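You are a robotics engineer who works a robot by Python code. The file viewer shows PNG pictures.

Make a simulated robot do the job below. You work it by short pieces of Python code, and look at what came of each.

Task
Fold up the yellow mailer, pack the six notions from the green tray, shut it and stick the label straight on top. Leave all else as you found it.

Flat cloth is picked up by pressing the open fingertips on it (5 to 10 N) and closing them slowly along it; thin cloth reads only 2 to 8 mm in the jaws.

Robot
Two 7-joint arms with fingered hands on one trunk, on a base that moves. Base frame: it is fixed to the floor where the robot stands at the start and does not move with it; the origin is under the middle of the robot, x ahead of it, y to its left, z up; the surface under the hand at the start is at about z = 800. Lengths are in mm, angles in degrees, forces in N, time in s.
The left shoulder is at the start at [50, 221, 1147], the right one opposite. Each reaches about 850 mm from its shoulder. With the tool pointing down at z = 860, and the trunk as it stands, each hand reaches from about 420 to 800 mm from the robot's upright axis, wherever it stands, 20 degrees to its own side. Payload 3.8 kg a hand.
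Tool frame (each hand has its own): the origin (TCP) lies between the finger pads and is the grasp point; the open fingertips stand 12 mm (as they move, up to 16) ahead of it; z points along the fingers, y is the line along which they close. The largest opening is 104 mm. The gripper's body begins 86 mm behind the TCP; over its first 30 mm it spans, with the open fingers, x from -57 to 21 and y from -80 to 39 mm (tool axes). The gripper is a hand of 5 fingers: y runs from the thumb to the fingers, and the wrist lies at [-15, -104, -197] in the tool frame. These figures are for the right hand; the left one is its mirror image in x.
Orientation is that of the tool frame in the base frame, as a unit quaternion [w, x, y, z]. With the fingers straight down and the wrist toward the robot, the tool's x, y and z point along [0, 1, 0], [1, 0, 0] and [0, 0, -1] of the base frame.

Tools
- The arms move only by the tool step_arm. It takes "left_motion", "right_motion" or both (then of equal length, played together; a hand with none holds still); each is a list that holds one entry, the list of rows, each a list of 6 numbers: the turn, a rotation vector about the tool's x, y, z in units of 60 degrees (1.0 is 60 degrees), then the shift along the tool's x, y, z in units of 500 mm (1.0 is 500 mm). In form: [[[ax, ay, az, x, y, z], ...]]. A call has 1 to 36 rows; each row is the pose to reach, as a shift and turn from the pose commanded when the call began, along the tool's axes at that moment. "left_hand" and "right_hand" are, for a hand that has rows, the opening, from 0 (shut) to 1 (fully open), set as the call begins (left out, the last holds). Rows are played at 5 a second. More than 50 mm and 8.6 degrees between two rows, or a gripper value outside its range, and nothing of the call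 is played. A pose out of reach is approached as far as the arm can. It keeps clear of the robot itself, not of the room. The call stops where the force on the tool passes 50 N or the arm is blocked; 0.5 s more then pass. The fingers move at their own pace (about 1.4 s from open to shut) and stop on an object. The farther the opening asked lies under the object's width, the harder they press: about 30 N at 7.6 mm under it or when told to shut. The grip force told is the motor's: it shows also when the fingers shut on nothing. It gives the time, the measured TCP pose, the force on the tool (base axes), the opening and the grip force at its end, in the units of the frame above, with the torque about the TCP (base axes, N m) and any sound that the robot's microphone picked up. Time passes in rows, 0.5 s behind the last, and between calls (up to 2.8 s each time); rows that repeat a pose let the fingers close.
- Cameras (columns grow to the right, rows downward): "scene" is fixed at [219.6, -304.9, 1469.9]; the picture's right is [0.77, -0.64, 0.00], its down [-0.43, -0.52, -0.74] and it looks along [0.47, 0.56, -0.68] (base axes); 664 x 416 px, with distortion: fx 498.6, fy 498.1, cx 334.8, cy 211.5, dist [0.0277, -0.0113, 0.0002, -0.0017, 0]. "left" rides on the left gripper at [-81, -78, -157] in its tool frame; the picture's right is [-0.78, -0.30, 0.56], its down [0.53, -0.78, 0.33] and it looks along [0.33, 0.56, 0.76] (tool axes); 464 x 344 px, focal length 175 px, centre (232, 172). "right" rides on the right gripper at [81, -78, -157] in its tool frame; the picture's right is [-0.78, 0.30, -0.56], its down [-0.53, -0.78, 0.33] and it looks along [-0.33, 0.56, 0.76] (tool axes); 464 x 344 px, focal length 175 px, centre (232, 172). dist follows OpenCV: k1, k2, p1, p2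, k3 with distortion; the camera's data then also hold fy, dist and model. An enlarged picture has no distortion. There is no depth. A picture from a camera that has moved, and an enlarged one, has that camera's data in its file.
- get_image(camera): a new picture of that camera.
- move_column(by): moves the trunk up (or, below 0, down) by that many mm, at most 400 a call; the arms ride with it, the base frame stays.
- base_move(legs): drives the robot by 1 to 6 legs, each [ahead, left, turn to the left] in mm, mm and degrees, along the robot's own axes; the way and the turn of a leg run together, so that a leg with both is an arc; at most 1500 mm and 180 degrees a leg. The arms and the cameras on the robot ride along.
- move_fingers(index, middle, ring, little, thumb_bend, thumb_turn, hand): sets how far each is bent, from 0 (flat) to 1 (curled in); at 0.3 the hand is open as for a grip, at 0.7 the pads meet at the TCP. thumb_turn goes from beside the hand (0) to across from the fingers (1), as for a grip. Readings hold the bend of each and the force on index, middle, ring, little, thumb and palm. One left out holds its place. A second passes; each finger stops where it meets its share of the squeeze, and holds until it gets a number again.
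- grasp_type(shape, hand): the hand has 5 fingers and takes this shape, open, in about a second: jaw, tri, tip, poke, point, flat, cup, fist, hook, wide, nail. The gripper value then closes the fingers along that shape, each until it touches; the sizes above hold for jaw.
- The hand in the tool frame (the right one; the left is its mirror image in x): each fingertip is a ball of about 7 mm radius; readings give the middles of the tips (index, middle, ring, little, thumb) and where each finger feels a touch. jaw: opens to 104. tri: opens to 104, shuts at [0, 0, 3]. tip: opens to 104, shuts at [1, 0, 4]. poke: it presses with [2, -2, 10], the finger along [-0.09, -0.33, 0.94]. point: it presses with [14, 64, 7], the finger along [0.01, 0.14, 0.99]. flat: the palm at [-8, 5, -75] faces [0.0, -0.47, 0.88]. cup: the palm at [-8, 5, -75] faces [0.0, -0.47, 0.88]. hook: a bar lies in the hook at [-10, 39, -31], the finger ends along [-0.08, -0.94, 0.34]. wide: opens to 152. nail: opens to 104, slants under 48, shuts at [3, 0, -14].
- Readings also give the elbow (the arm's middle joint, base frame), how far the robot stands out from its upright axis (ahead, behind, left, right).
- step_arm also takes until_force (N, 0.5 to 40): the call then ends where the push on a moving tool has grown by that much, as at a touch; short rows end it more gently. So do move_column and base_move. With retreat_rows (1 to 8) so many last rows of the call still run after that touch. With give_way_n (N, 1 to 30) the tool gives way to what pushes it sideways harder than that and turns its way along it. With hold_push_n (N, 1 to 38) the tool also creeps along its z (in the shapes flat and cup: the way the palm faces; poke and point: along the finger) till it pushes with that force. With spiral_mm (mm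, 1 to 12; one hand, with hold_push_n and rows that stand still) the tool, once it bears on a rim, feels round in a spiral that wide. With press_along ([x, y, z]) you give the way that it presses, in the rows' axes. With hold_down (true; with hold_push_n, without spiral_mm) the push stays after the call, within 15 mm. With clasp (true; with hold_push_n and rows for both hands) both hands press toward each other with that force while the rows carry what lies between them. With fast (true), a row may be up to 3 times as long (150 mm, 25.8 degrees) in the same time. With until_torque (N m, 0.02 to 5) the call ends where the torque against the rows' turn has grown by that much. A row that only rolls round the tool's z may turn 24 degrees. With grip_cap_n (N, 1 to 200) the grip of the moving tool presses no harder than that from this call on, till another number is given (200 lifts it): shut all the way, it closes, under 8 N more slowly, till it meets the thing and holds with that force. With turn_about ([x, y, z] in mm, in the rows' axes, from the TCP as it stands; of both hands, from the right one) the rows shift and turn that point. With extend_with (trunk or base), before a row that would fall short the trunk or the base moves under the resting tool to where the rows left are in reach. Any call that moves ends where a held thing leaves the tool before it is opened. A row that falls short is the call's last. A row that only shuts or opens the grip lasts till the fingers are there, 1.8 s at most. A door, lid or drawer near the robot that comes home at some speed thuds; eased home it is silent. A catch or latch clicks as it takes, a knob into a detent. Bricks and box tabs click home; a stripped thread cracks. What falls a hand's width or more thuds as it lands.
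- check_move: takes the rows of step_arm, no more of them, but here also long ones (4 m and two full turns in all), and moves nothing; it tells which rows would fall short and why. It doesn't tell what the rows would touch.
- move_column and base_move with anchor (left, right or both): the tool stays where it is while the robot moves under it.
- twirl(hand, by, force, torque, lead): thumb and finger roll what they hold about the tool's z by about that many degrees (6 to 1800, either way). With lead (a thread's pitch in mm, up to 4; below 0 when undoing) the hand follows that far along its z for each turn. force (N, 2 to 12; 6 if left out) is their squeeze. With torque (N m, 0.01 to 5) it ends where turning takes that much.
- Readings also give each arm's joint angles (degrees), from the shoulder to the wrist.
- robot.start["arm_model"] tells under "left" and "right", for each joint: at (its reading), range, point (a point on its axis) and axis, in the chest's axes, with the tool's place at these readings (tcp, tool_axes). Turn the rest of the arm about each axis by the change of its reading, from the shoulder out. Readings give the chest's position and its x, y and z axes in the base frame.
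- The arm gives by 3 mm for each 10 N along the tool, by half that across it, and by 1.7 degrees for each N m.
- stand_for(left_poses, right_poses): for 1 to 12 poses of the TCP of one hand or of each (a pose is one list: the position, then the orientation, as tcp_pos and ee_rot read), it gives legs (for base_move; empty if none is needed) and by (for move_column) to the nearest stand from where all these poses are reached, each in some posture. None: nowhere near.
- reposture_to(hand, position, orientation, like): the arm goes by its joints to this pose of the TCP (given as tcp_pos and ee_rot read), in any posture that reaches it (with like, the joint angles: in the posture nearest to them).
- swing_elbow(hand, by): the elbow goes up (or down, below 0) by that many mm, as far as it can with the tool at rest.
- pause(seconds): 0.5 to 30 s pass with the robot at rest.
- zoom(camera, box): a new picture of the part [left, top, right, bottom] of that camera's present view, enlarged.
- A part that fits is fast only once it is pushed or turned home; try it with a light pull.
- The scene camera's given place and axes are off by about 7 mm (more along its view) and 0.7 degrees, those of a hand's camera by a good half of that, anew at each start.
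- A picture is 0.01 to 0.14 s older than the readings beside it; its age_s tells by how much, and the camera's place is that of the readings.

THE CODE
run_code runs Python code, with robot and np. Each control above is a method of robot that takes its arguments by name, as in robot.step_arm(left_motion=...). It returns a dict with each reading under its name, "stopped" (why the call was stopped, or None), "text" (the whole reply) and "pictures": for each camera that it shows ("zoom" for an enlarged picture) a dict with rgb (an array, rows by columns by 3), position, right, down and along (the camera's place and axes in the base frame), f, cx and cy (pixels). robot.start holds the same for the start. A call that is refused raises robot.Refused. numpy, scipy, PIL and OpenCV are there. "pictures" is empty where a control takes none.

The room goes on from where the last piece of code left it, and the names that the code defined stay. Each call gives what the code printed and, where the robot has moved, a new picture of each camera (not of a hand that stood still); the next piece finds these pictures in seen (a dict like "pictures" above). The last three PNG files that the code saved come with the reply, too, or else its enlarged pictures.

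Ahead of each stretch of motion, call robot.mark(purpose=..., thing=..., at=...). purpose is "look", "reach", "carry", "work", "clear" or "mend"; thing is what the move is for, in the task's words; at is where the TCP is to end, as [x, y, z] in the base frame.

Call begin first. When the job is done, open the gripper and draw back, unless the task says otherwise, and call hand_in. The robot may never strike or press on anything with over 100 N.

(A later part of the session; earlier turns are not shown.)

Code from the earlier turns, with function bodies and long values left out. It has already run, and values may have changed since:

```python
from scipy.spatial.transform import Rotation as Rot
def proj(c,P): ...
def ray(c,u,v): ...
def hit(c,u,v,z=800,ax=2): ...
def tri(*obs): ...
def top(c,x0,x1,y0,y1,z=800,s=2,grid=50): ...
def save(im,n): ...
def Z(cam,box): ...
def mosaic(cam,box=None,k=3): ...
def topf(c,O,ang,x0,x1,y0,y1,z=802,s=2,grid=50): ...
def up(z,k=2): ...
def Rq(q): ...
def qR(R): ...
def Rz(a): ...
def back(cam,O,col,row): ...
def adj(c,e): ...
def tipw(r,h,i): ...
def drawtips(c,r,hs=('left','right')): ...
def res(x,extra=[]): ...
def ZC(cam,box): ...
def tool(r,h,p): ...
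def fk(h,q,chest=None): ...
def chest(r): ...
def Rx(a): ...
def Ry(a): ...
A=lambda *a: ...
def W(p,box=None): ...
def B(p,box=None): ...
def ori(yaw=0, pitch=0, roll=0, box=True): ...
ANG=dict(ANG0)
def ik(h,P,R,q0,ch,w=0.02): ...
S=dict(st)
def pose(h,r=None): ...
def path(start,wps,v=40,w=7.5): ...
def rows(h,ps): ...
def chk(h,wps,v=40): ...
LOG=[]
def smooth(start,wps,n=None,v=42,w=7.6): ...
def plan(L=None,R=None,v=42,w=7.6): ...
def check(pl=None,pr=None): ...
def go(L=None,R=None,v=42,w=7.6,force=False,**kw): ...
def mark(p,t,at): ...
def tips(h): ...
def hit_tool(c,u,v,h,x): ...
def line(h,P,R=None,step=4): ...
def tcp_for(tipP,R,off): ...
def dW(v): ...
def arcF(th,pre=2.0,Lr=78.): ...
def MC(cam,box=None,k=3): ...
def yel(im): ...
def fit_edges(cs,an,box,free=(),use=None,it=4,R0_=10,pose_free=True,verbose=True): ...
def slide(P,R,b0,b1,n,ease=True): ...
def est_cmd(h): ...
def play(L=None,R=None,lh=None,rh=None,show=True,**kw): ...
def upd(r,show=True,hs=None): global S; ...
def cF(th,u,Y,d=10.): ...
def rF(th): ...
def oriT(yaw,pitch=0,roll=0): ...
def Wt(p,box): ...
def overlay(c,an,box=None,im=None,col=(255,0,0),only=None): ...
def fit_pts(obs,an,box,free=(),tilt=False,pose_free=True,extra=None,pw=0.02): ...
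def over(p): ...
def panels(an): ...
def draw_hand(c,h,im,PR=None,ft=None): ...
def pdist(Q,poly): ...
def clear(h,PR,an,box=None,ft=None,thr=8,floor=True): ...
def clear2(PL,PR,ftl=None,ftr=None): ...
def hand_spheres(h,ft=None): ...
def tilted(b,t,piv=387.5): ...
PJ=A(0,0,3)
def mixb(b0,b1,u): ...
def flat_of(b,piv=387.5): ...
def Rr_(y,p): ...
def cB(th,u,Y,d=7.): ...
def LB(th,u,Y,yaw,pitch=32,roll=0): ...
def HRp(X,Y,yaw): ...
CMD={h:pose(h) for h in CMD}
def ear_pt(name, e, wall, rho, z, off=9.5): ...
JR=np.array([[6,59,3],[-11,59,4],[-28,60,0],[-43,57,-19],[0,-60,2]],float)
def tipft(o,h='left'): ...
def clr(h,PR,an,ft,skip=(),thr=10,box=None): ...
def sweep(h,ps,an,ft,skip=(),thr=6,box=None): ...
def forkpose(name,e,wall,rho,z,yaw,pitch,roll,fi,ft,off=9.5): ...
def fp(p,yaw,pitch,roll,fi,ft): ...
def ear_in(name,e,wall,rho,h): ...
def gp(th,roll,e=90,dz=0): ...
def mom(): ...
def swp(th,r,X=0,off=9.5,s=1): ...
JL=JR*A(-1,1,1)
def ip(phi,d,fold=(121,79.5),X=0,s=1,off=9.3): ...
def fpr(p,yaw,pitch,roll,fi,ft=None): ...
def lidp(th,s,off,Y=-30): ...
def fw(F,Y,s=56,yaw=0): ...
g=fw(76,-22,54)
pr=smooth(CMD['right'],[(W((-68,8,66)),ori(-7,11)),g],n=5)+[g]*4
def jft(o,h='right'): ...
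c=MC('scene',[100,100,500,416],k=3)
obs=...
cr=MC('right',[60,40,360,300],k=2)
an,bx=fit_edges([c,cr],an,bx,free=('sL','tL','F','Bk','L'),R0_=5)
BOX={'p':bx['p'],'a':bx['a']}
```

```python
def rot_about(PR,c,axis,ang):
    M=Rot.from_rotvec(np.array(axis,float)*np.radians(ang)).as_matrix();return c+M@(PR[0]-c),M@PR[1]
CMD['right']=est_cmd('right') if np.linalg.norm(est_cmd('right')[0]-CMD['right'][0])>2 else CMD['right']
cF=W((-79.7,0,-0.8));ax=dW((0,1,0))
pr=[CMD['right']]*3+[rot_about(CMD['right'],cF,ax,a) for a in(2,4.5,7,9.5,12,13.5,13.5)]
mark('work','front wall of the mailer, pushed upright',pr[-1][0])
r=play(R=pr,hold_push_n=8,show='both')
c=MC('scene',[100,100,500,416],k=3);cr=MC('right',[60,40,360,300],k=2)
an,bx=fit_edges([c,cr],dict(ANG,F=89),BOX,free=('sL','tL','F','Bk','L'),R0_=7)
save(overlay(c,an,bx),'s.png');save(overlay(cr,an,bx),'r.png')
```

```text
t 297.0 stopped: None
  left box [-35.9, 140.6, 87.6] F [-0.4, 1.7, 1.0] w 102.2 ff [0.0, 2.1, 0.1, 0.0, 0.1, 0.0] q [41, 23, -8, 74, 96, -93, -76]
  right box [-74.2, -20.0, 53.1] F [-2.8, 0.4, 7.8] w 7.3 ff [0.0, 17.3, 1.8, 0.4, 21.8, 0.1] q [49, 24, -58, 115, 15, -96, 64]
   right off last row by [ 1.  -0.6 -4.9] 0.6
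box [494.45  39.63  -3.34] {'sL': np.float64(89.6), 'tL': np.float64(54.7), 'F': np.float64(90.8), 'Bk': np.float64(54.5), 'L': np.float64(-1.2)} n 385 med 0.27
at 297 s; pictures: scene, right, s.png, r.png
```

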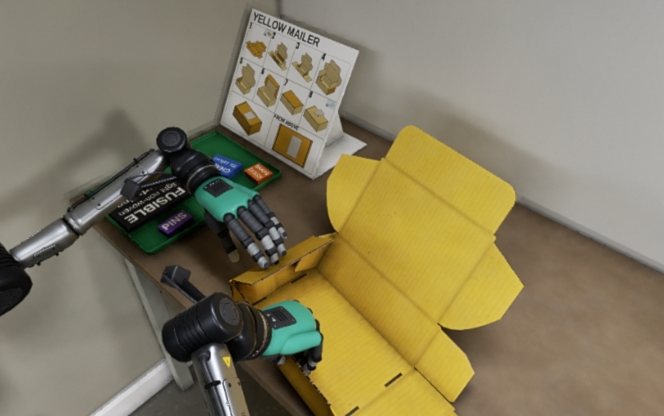

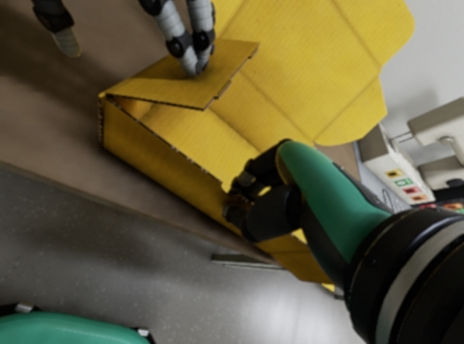

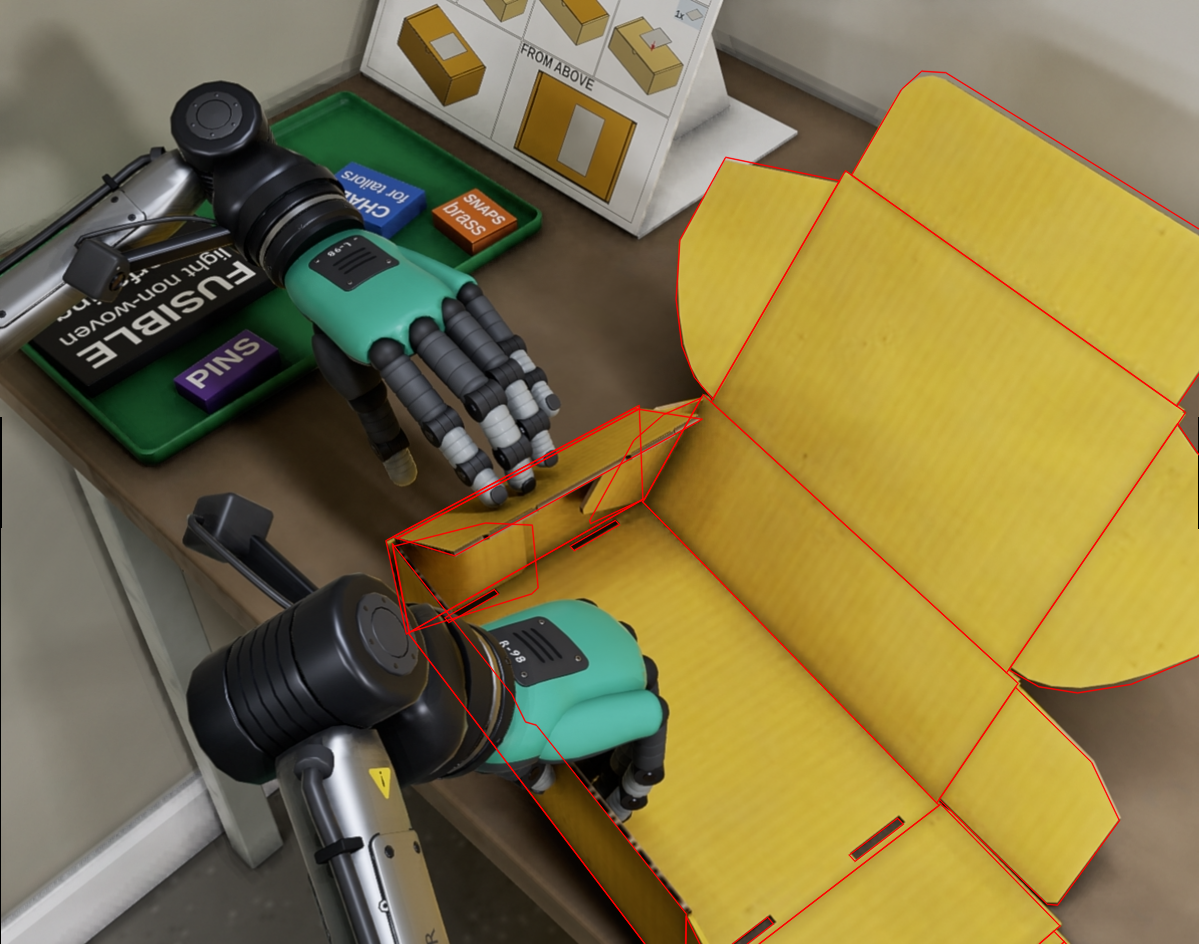

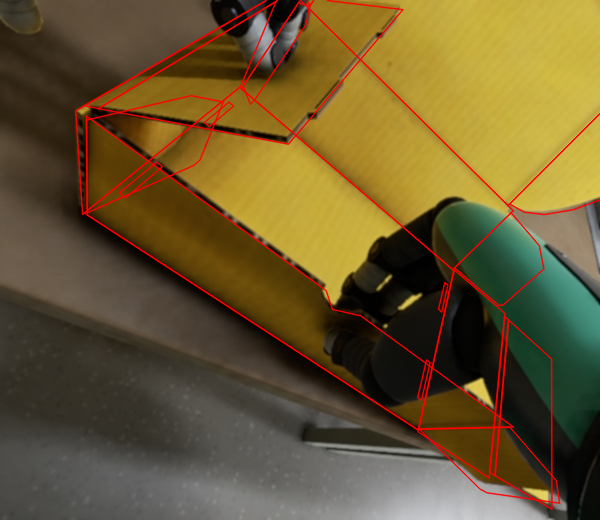

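```python
BOX={'p':bx['p'],'a':bx['a']};ANG.update(an)
CMD['left']=est_cmd('left') if np.linalg.norm(est_cmd('left')[0]-CMD['left'][0])>2.5 else CMD['left']
wp=[fp(ip(60,54,(127,79.5),X=-6),-88,34,0,1,JL),fp(ip(68,60,(127,79.5),X=2),-89,33,0,1,JL)]
p1=smooth(CMD['left'],wp,v=7,w=5);print(len(p1),clear2(p1[-1],pose('right'),JL))
mark('work','left inner wall of the mailer, rolled over',wp[-1][0])
r=play(L=p1+[p1[-1]]*3,show='both');print(tips('left'),S['left_mean force'])
c=MC('scene',[100,100,500,416],k=3);cr=MC('right',[60,40,360,300],k=2)
an,bx=fit_edges([c,cr],dict(ANG,tL=66),BOX,free=('sL','tL','F','Bk','L'),R0_=7)
save(overlay(c,an,bx),'s.png')
```

```text
6 ('f0', 'f0', 76)
t 299.0 stopped: None
  left box [-9.4, 126.0, 83.2] F [-1.7, 0.7, 3.4] w 102.1 ff [0.0, 3.6, 0.0, 0.0, 0.1, 0.0] q [52, 19, -13, 58, 94, -98, -83]
  right box [-74.0, -20.1, 53.2] F [-0.6, -0.2, 7.7] w 6.4 ff [1.8, 17.0, 1.0, 0.4, 22.0, 0.0] q [49, 24, -58, 115, 15, -96, 64]
[[-15.2  74.8 113. ]
 [  1.6  74.8 113.4]
 [ 19.6  76.9 115.9]
 [ 34.1  89.8 130.7]
 [-10.1 173.   49.1]] [-1.13, 2.05, 2.71]
box [494.47  39.71  -3.37] {'sL': np.float64(89.7), 'tL': np.float64(66.5), 'F': np.float64(91.0), 'Bk': np.float64(55.7), 'L': np.float64(-1.1)} n 347 med 0.28
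at 299 s; pictures: scene, left, s.png
```

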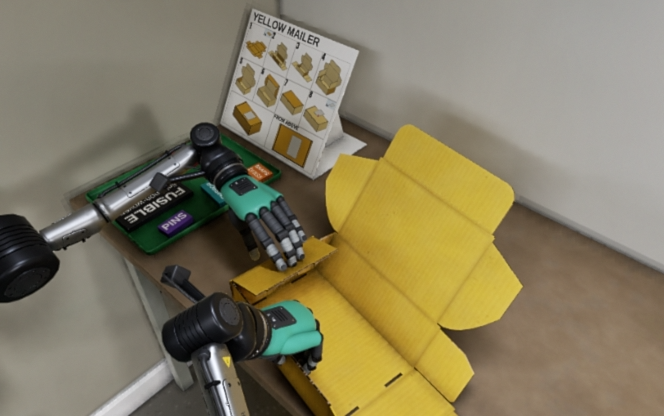

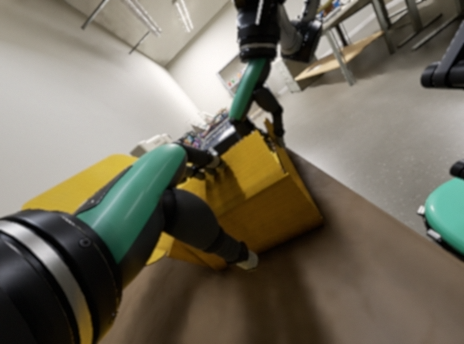

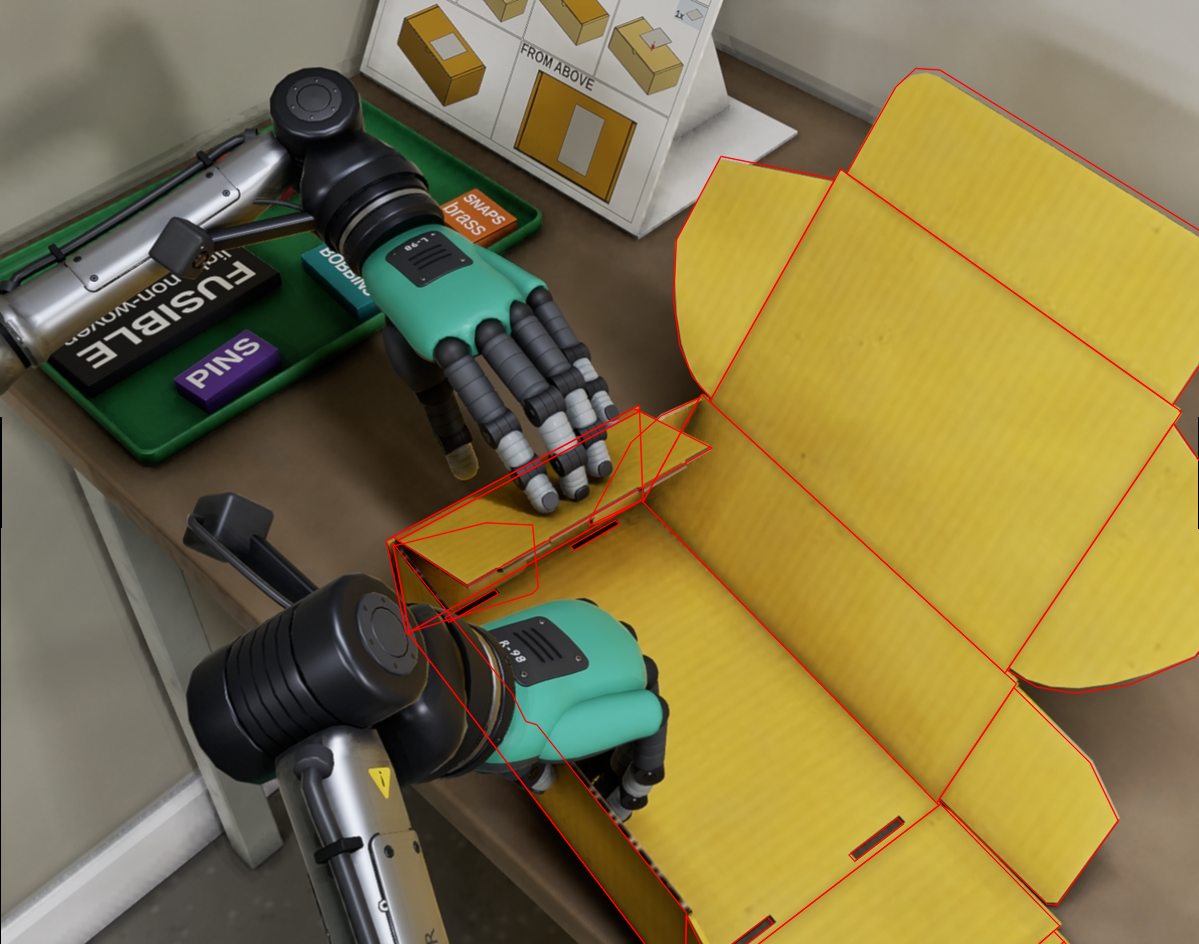

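```python
BOX={'p':bx['p'],'a':bx['a']};ANG.update(an);ANG['Fl']=-3;ch=chest(S)
def edge(th,Y=-55):
    P=panels(dict(ANG,Bk=th))['Fl'];e=(P[3]+P[4])/2;e[1]=Y;return e
def hook(th,pitch,off,yaw=3):
    R=ori(yaw,pitch);return tcp_for(W(edge(th)),R,off),R
th0=ANG['Bk'];print(edge(th0),edge(90))
P,R=CMD['right']
wp=[(P+A(0,0,14),R),(W((-72,-26,112)),ori(3,0)),(W((-5,-40,215)),ori(3,8)),(W((130,-45,282)),ori(3,10)),hook(th0,10,A(-10,30,25)),hook(th0,10,A(-10,38,-20))]
pr=[CMD['right']]+smooth(CMD['right'],wp,v=36)
print(len(pr),sweep('right',pr[3:],ANG,JR,thr=10),min(clear2(pose('left'),p,None,JR)[2] for p in pr),check(None,pr))
mark('reach','lid of the mailer, to hold the back wall upright',pr[-1][0])
r=play(R=pr,rh=1,show='both');print(S['right_fingertips'])
c=MC('scene',[100,60,560,416],k=3)
an,bx=fit_edges([c],dict(ANG,F=84),BOX,free=('sL','tL','F','Bk','L'),R0_=7)
save(overlay(c,an,bx),'s.png')
```

```text
[260.15529735 -55.         249.29289547] [ 88.07661597 -55.         307.63536492]
16 {'f0-Fl': (4, 12), 'f1-Fl': (7, 12), 'f2-Fl': (7, 12)} 70 every row is in reach
t 304.8 stopped: None
  left box [-8.4, 125.5, 81.3] F [-0.6, -0.2, 1.9] w 102.1 ff [0.1, 2.3, 0.0, 0.1, 0.1, 0.1] q [52, 19, -13, 58, 94, -97, -83]
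  right box [227.6, -47.6, 221.0] F [0.4, 0.2, 0.3] w 98.7 ff [0.0, 0.0, 0.1, 0.0, 0.0, 0.1] q [89, 0, -44, 37, 23, -67, 31]
   right off last row by [ 1.9 -0.8 -2. ] 0.7
[[6.4, 56.4, 2.7], [-11.5, 58.6, 3.6], [-27.3, 59.9, -0.3], [-42.7, 57.4, -18.8], [0.4, -59.5, 1.0]]
box [494.91  39.79  -3.38] {'sL': np.float64(89.8), 'tL': np.float64(69.0), 'F': np.float64(91.0), 'Bk': np.float64(55.1), 'L': np.float64(-0.4)} n 233 med 0.29
at 305 s; pictures: scene, right, s.png
```

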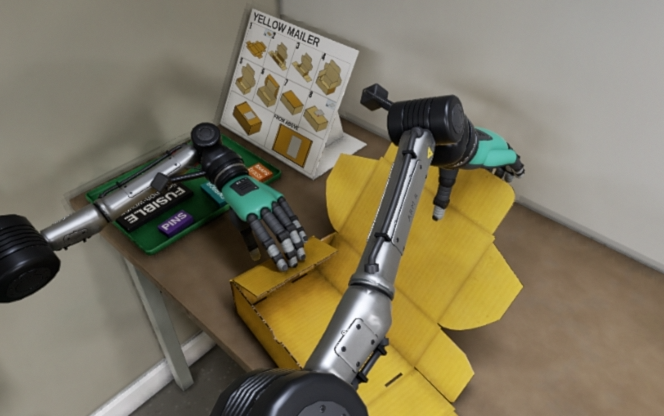

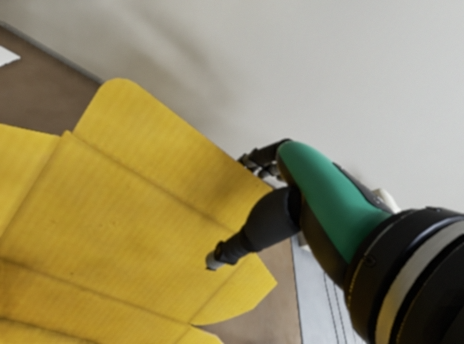

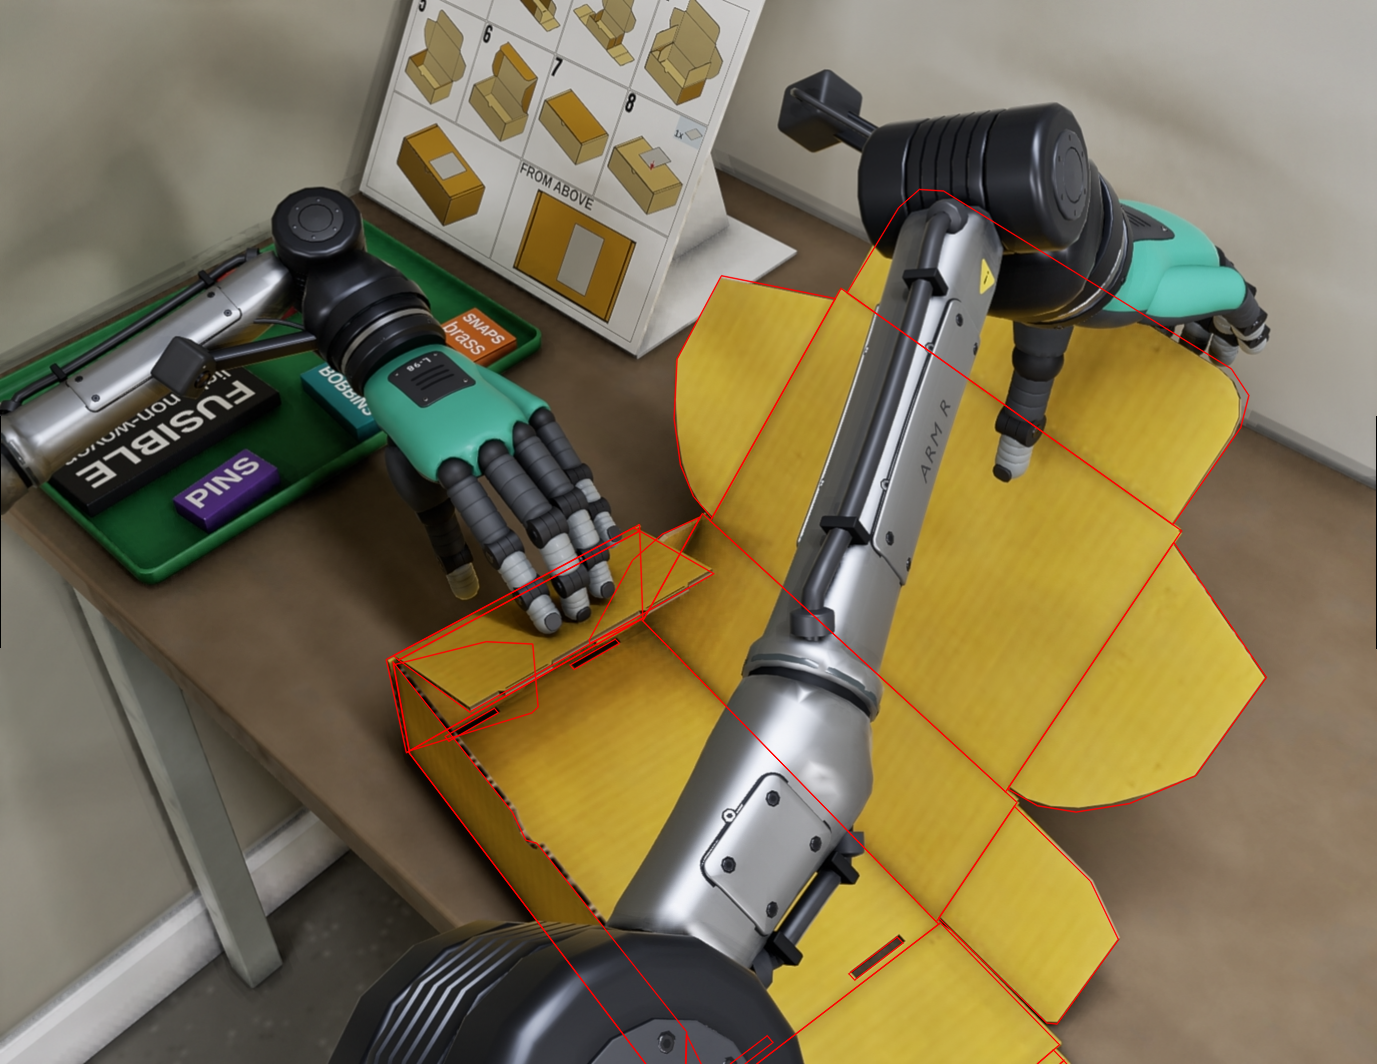

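```python
BOX={'p':bx['p'],'a':bx['a']};ANG.update(an)
o=A(-10,48,-20)
wp=[hook(58,10,o),hook(66,14,o),hook(74,19,o),hook(81,23,o)]
pr=smooth(CMD['right'],wp,v=16);print(len(pr),check(None,pr))
mark('work','back wall of the mailer, held upright',pr[-1][0])
r=play(R=pr+[pr[-1]]*2,show='both');print(S['right_mean force'])
c=MC('scene',[100,60,560,416],k=3);cl=MC('left',[80,80,400,300],k=2)
an,bx=fit_edges([c,cl],dict(ANG,Bk=79),BOX,free=('sL','tL','F','Bk','L'),R0_=10)
save(overlay(c,an,bx),'s.png');save(overlay(cl,an,bx),'l.png')
```

```text
10 every row is in reach
t 307.4 stopped: None
  left box [-8.8, 125.3, 81.2] F [-0.9, -0.4, 1.7] w 102.1 ff [0.1, 1.6, 0.0, 0.0, 0.1, 0.0] q [52, 19, -13, 58, 94, -97, -83]
  right box [94.8, -48.1, 265.6] F [0.4, 0.3, 1.1] w 99.0 ff [0.9, 0.1, 0.0, 0.0, 0.1, 0.0] q [71, 20, -47, 98, 13, -88, 50]
[0.27, 0.09, 1.14]
box [494.97  39.58  -3.23] {'sL': np.float64(89.5), 'tL': np.float64(69.2), 'F': np.float64(90.8), 'Bk': np.float64(81.9), 'L': np.float64(0.5)} n 351 med 0.29
at 307 s; pictures: scene, right, s.png, l.png
```

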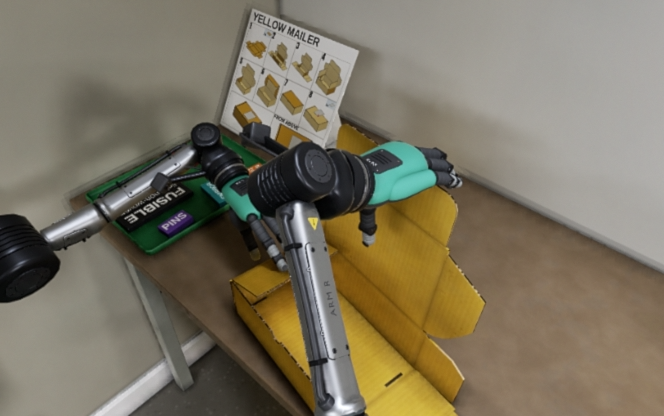

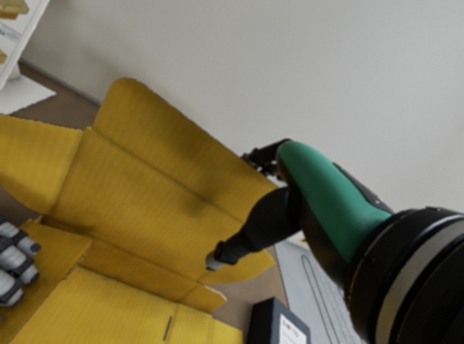

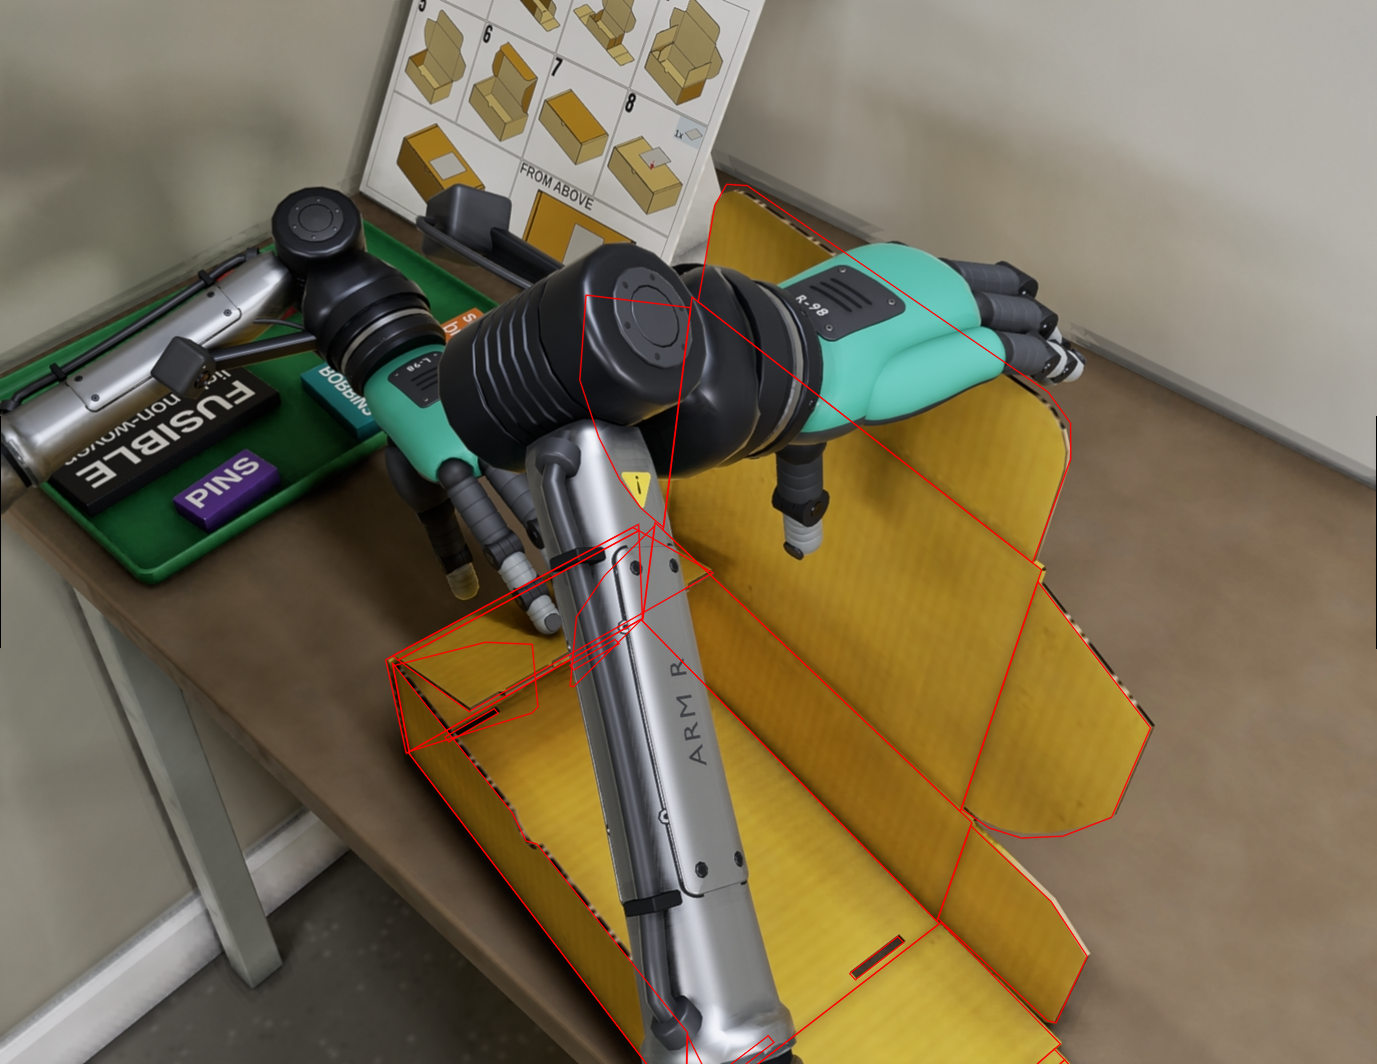

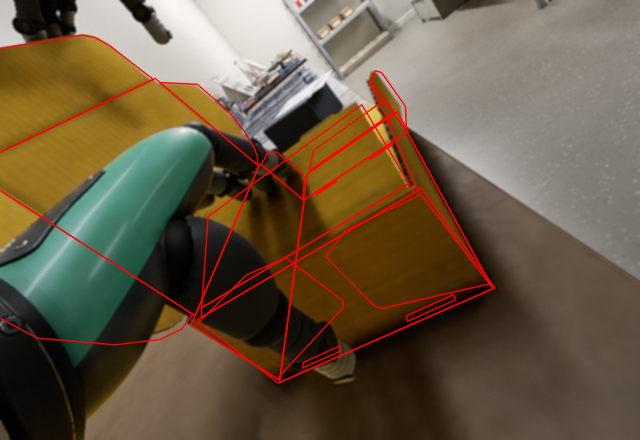

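```python
BOX={'p':bx['p'],'a':bx['a']};ANG.update(an)
pr=smooth(CMD['right'],[hook(88,26,o)],v=12);pr+=[pr[-1]]*2
r=play(R=pr,show='both');print(S['right_mean force'])
DISP_R1=MC('right',[215,265,345,344],k=2)
def jawpose(tip,thY,o,s=1,h='left',yaw=None,X=0):
    ft=jft(o,h);D=np.linalg.norm((ft[1]-ft[4])[1:]);dy=abs(thY)-abs(tip[1])
    p=np.degrees(np.arccos(np.clip(dy/D,-1,1))+np.arctan2((ft[1]-ft[4])[2],(ft[1]-ft[4])[1]))
    R=ori(-90*s if yaw is None else yaw,p);return (tcp_for(W(tip),R,ft[1]),R),p
PR,p=jawpose(ip(92,54,(127,79.5),X=4),140,0.6);print(p,np.round([B(PR[0]+PR[1]@t) for t in jft(.6,'left')]),clr('left',PR,dict(ANG,Bk=89,tL=92),jft(.6,'left'),thr=10))
p1=smooth(CMD['left'],[PR],n=5)
mark('work','left inner wall of the mailer, rolled over',PR[0])
r=play(L=p1+[p1[-1]]*2,lh=0.6,show='both');print(tips('left'),S['left_mean force'])
c=MC('scene',[100,60,560,416],k=3);cr=MC('right',[0,170,260,344],k=2)
an,bx=fit_edges([c,cr],dict(ANG,Bk=89,tL=92),BOX,free=('sL','tL','F','Bk','L'),R0_=8)
save(overlay(c,an,bx),'s.png');save(overlay(cr,an,bx),'r.png');save(DISP_R1['rgb'],'d.png')
```

```text
t 309.0 stopped: None
  left box [-8.6, 125.7, 81.1] F [0.3, 1.5, 2.1] w 102.3 ff [0.0, 1.6, 0.0, 0.1, 0.1, 0.0] q [52, 19, -13, 58, 94, -97, -83]
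  right box [54.9, -46.9, 266.0] F [0.4, -0.9, 0.3] w 98.0 ff [0.2, 0.0, 0.0, 0.0, 0.0, 0.0] q [68, 22, -49, 109, 10, -92, 53]
   right off last row by [-2.6 -0.1 -2.5] 0.3
[0.33, -0.34, 0.62]
30.81661134712261 [[-13.  73.  87.]
 [  4.  73.  87.]
 [ 21.  74.  91.]
 [ 36.  83. 104.]
 [ -7. 140.  49.]] {'tt-sL': 3, 't0-iL': -1, 't1-iL': -1, 't2-iL': 3}
t 311.6 stopped: None
  left box [-9.1, 106.1, 72.9] F [0.5, -0.7, 2.1] w 63.6 ff [0.1, 1.3, 0.0, 0.1, 0.0, 0.0] q [52, 17, -15, 59, 92, -96, -82]
  right box [55.1, -46.8, 265.6] F [-0.4, -0.0, -0.5] w 97.2 ff [0.2, 0.1, 0.0, 0.0, 0.0, 0.0] q [68, 22, -49, 109, 10, -92, 53]
   left off last row by [-2.1 -1.5  1.6] 0.3
[[-14.9  71.1  89.7]
 [  1.6  70.9  89.9]
 [ 18.4  72.9  93.3]
 [ 32.5  76.8 103.3]
 [ -9.1 137.2  50.3]] [0.14, 0.65, 1.34]
box [495.34  39.49  -3.06] {'sL': np.float64(89.0), 'tL': np.float64(87.2), 'F': np.float64(88.3), 'Bk': np.float64(89.6), 'L': np.float64(0.4)} n 217 med 0.31
at 312 s; pictures: scene, right, left, s.png, r.png, d.png
```

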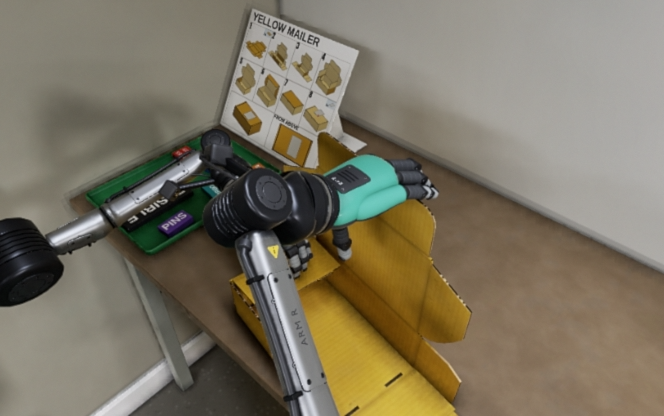

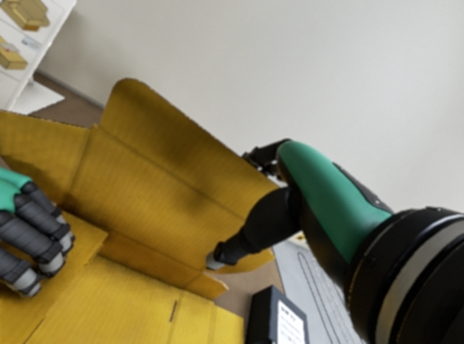

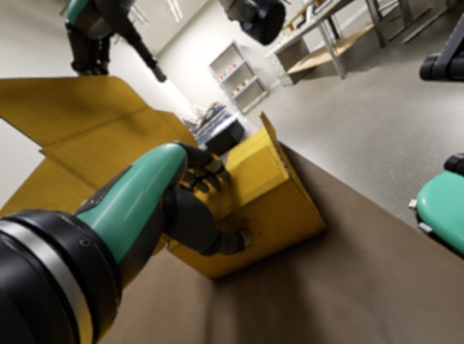

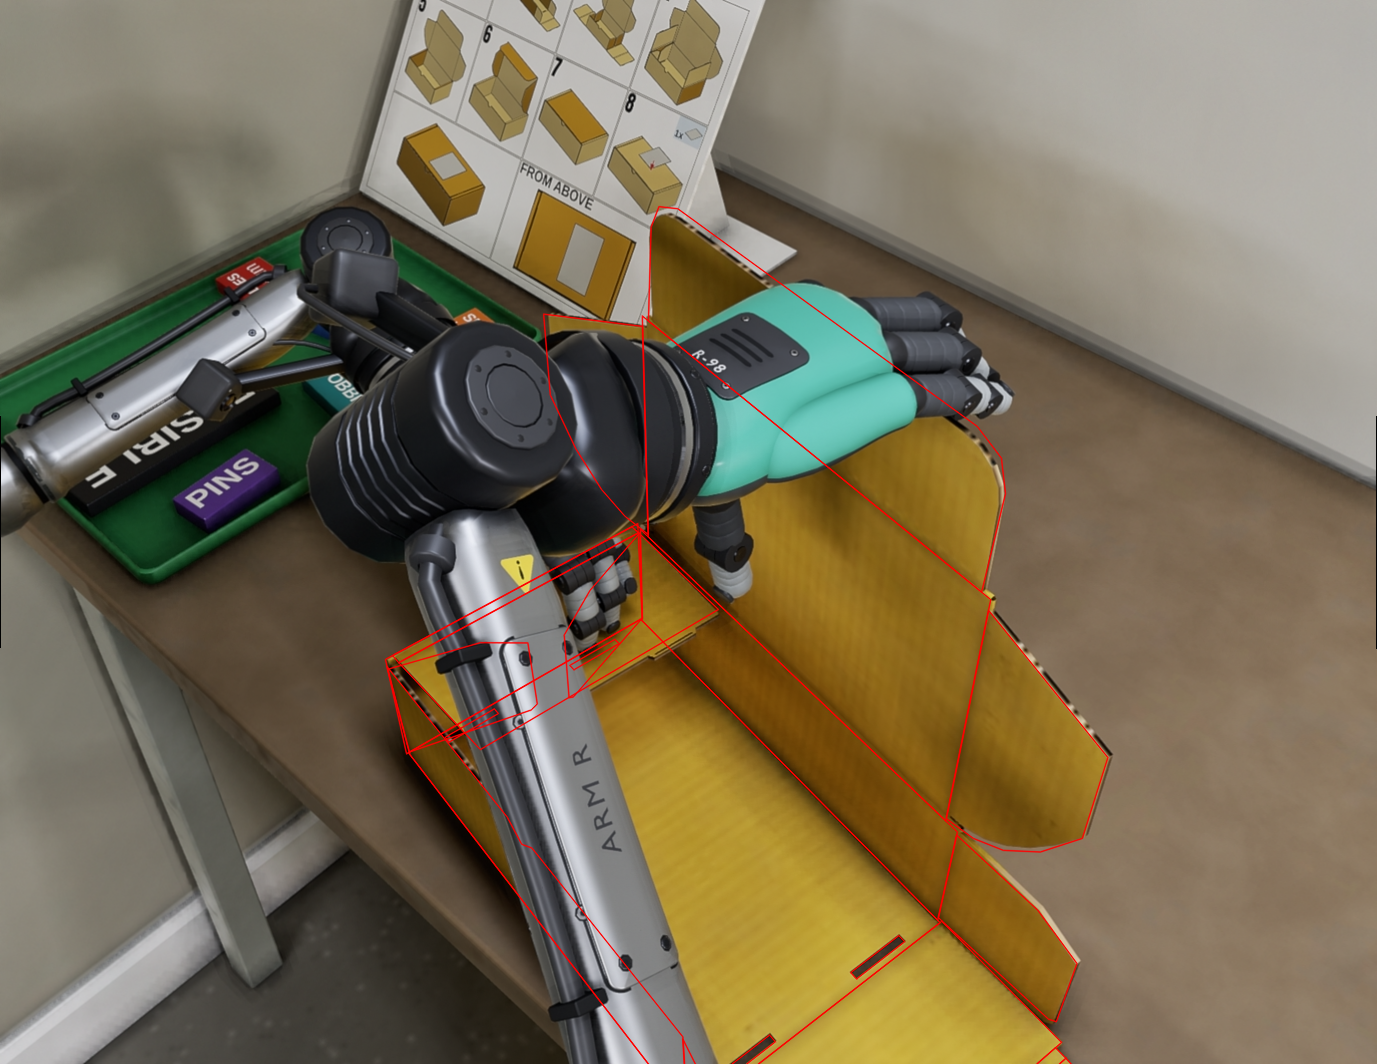

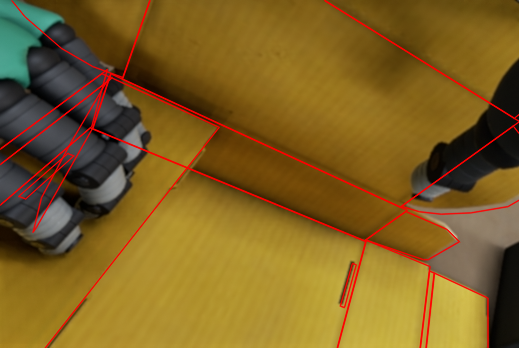

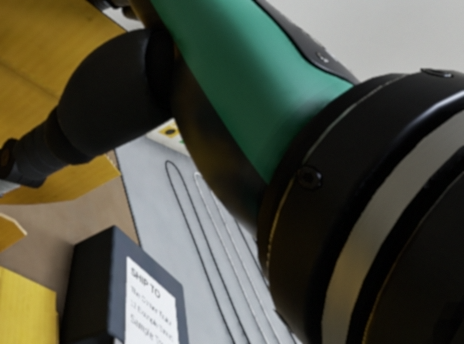

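```python
BOX={'p':bx['p'],'a':bx['a']};ANG.update(an)
def roll_step(phi,d,o,thY=137.5,fold=(125,80),s=1,h='left',X=4,n=4,**kw):
    PR,p=jawpose(ip(phi,d,fold,X=X,s=s),thY,o,s,h);print('pitch',round(p,1),np.round([B(PR[0]+PR[1]@jft(o,h)[i]) for i in(1,4)]).tolist())
    ps=smooth(CMD[h],[PR],n=n)
    return play(L=ps,lh=o,**kw) if h=='left' else play(R=ps,rh=o,**kw)
mark('work','left inner wall of the mailer, rolled over',W((-7,122,30)))
r=roll_step(120,54,0.51);print(tips('left'))
r=roll_step(148,54,0.36,fold=(123,80));print(tips('left'))
c=MC('scene',[100,60,560,416],k=3);cr=MC('right',[0,170,260,344],k=2)
an,bx=fit_edges([c,cr],dict(ANG,tL=100,iL=48),BOX,free=('sL','iL','F','Bk','L'),R0_=8)
save(overlay(c,an,bx),'s.png');save(overlay(cr,an,bx),'r.png')
```

```text
pitch 21.4 [[4.0, 74.0, 61.0], [-7.0, 138.0, 38.0]]
t 313.8 stopped: None
  left box [-5.7, 106.6, 53.4] F [-0.9, 1.9, 3.1] w 47.5 ff [1.9, 0.8, 0.5, 0.0, 4.2, 0.0] q [53, 18, -20, 61, 85, -94, -80]
[[-11.8  76.   61.4]
 [  4.9  76.1  60.5]
 [ 20.6  80.4  62.2]
 [ 36.6  85.   75.3]
 [ -5.5 133.7  38.9]]
pitch 15.0 [[4.0, 86.0, 39.0], [-7.0, 138.0, 27.0]]
t 315.1 stopped: None
  left box [-5.5, 111.5, 37.0] F [-0.2, 1.0, 2.0] w 36.5 ff [2.4, 0.4, 0.0, 0.0, 3.8, 0.0] q [53, 18, -23, 62, 81, -93, -80]
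[[-11.7  87.5  40.3]
 [  4.8  85.7  39.9]
 [ 21.3  87.1  42.6]
 [ 37.7  92.6  54.7]
 [ -5.3 134.8  29.4]]
box [495.34  39.57  -3.09] {'sL': np.float64(89.2), 'iL': np.float64(44.9), 'F': np.float64(87.8), 'Bk': np.float64(85.7), 'L': np.float64(6.9)} n 231 med 0.45
at 316 s; pictures: scene, left, s.png, r.png
```

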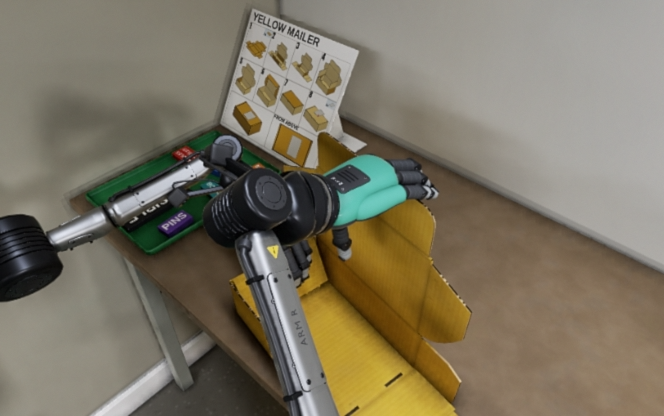

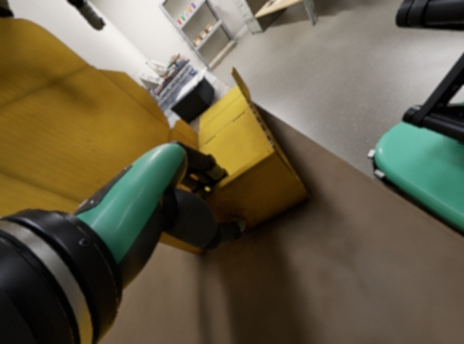

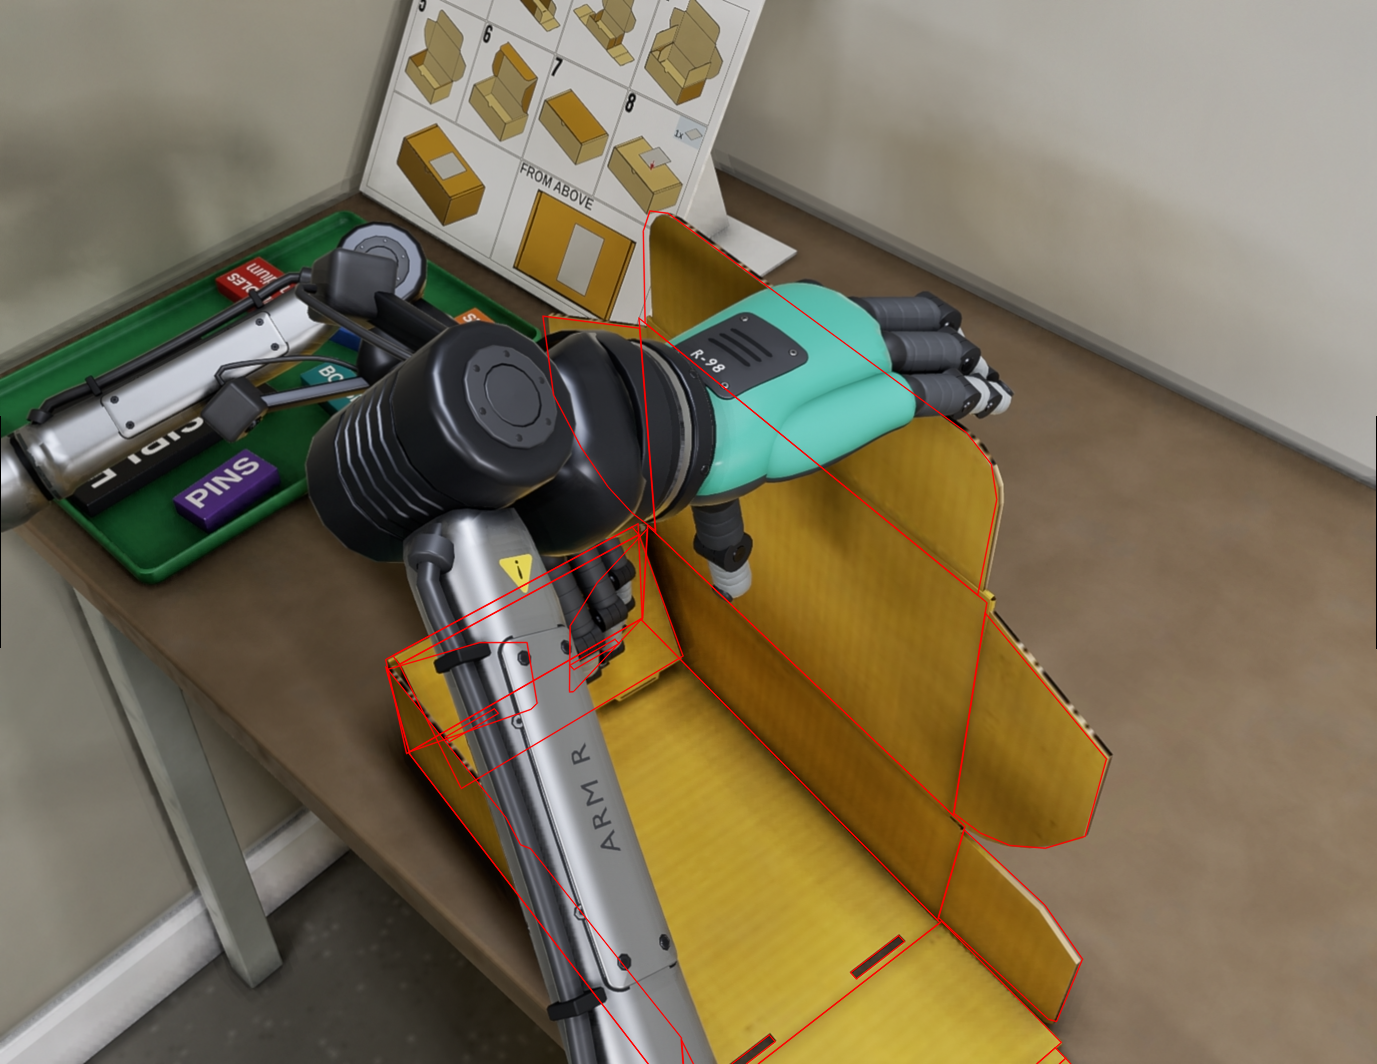

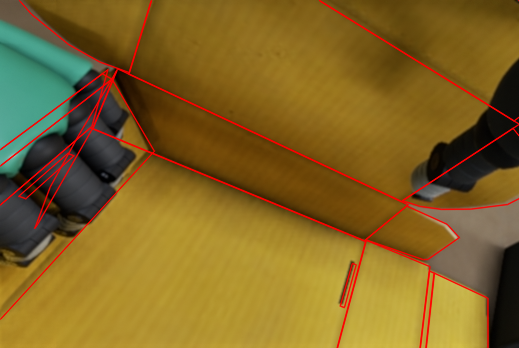

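```python
r=roll_step(166,53,0.21,thY=135.5,fold=(122,80),n=3);print(tips('left'))
R=ori(-90,3);PR=(tcp_for(W((-7,123.5,28)),R,PJ),R)
r=play(L=smooth(CMD['left'],[PR],n=2)+[PR]*5,lh=0,show='both');print(tips('left'),S['left_grasp_force'])
c=MC('scene',[200,200,400,370],k=2);cr=MC('right',[0,170,260,344],k=2)
save(c['rgb'],'s.png');save(cr['rgb'],'r.png')
```

```text
pitch 18.4 [[4.0, 100.0, 31.0], [-7.0, 136.0, 20.0]]
t 319.1 stopped: None
  left box [-6.0, 119.8, 31.6] F [-0.9, 3.7, 5.6] w 23.1 ff [12.1, 6.2, 2.5, 0.6, 24.1, 0.1] q [53, 18, -21, 58, 83, -94, -83]
[[-13.3 102.7  35. ]
 [  4.6 102.4  34.1]
 [ 22.2 102.4  37.7]
 [ 36.1 105.8  49.2]
 [ -7.6 133.5  25.9]]
t 320.6 stopped: None
  left box [-6.8, 121.6, 33.6] F [-0.1, -3.1, 5.6] w 18.4 ff [18.5, 8.4, 2.5, 0.0, 23.4, 0.0] q [55, 20, -28, 66, 74, -94, -74]
  right box [54.2, -47.3, 265.8] F [-0.2, 0.6, -0.1] w 97.2 ff [0.2, 0.1, 0.0, 0.0, 0.0, 0.0] q [68, 22, -49, 109, 10, -92, 53]
[[-14.2 106.9  31.7]
 [  3.8 105.1  32.6]
 [ 20.2 106.3  36.2]
 [ 34.8 106.7  48.2]
 [ -7.7 138.1  29.8]] 29.9
at 321 s; pictures: scene, left, s.png, r.png
```

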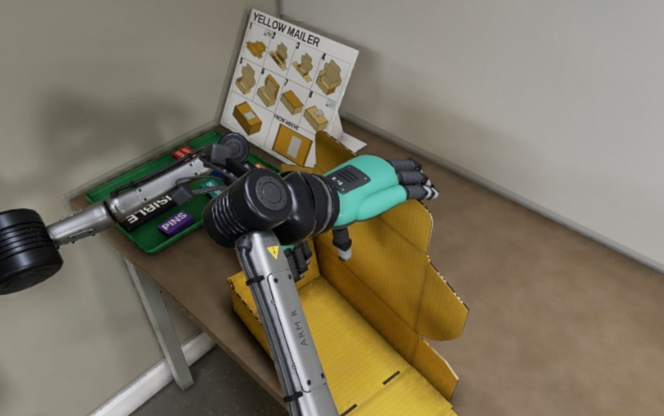

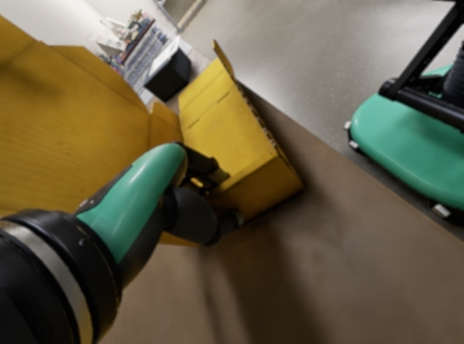

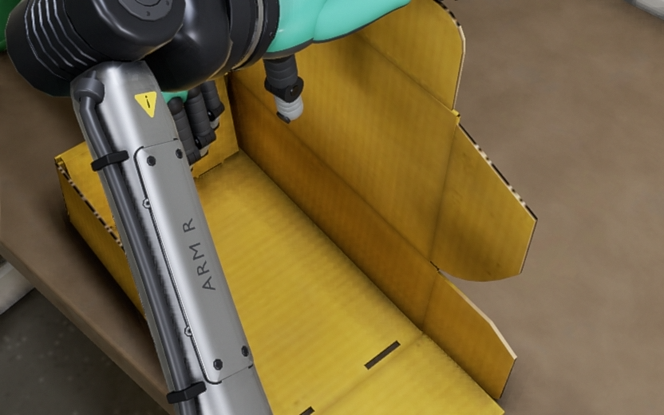

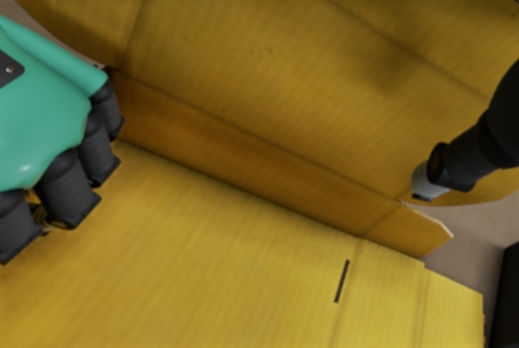

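```python
c1=ZC('scene',[215,265,285,330]);c2=ZC('scene',[280,225,350,290]);c3=ZC('left',[215,110,315,230])
print(LOG[-1]['text'][-900:])
save(c1['rgb'],'a.png');save(c2['rgb'],'b.png');save(c3['rgb'],'c.png')
```

```text
right_tcp_pos: [546.9, -10.6, 1067.5]
right_ee_rot: [0.16, 0.691, 0.686, 0.161]
right_ft_force: [-0.2, 0.6, -0.1]
right_mean force: [0.21, 0.24, 0.51]
right_wrist_torque: [-0.01, -0.02, -0.02]
right_gripper_width: 97.2
right_grasp_force: 0.0
right_shape: jaw
right_bend: [0.3, 0.3, 0.3, 0.31, 0.33, 0.97]
right_finger forces: [0.2, 0.1, 0.0, 0.0, 0.0, 0.0]
right_fingertips: [[6.1, 59.0, 2.5], [-11.5, 58.6, 3.6], [-27.3, 59.9, -0.3], [-42.7, 57.4, -18.8], [-0.3, -59.5, 1.9]]
right_joint angles: [68.3, 22.5, -49.0, 108.8, 10.4, -91.9, 53.2]
right_elbow: [256.9, -281.3, 1026.5]
left joints allow a turn about the tool's z of: [50.0, -180.0]
trunk travel left (down, up): [-225.0, 231.0]
robot x, y, heading: [-59.5, 14.4, 2.8]
stands out: [669.0, 362.0, 378.0, 383.0]
chest position: [-48.0, 13.8, 1153.2]
chest axes: [[0.9889, 0.0507, -0.1399], [-0.0511, 0.9987, 0.0004], [0.1398, 0.0068, 0.9902]]
at 323 s; pictures: a.png, b.png, c.png
```

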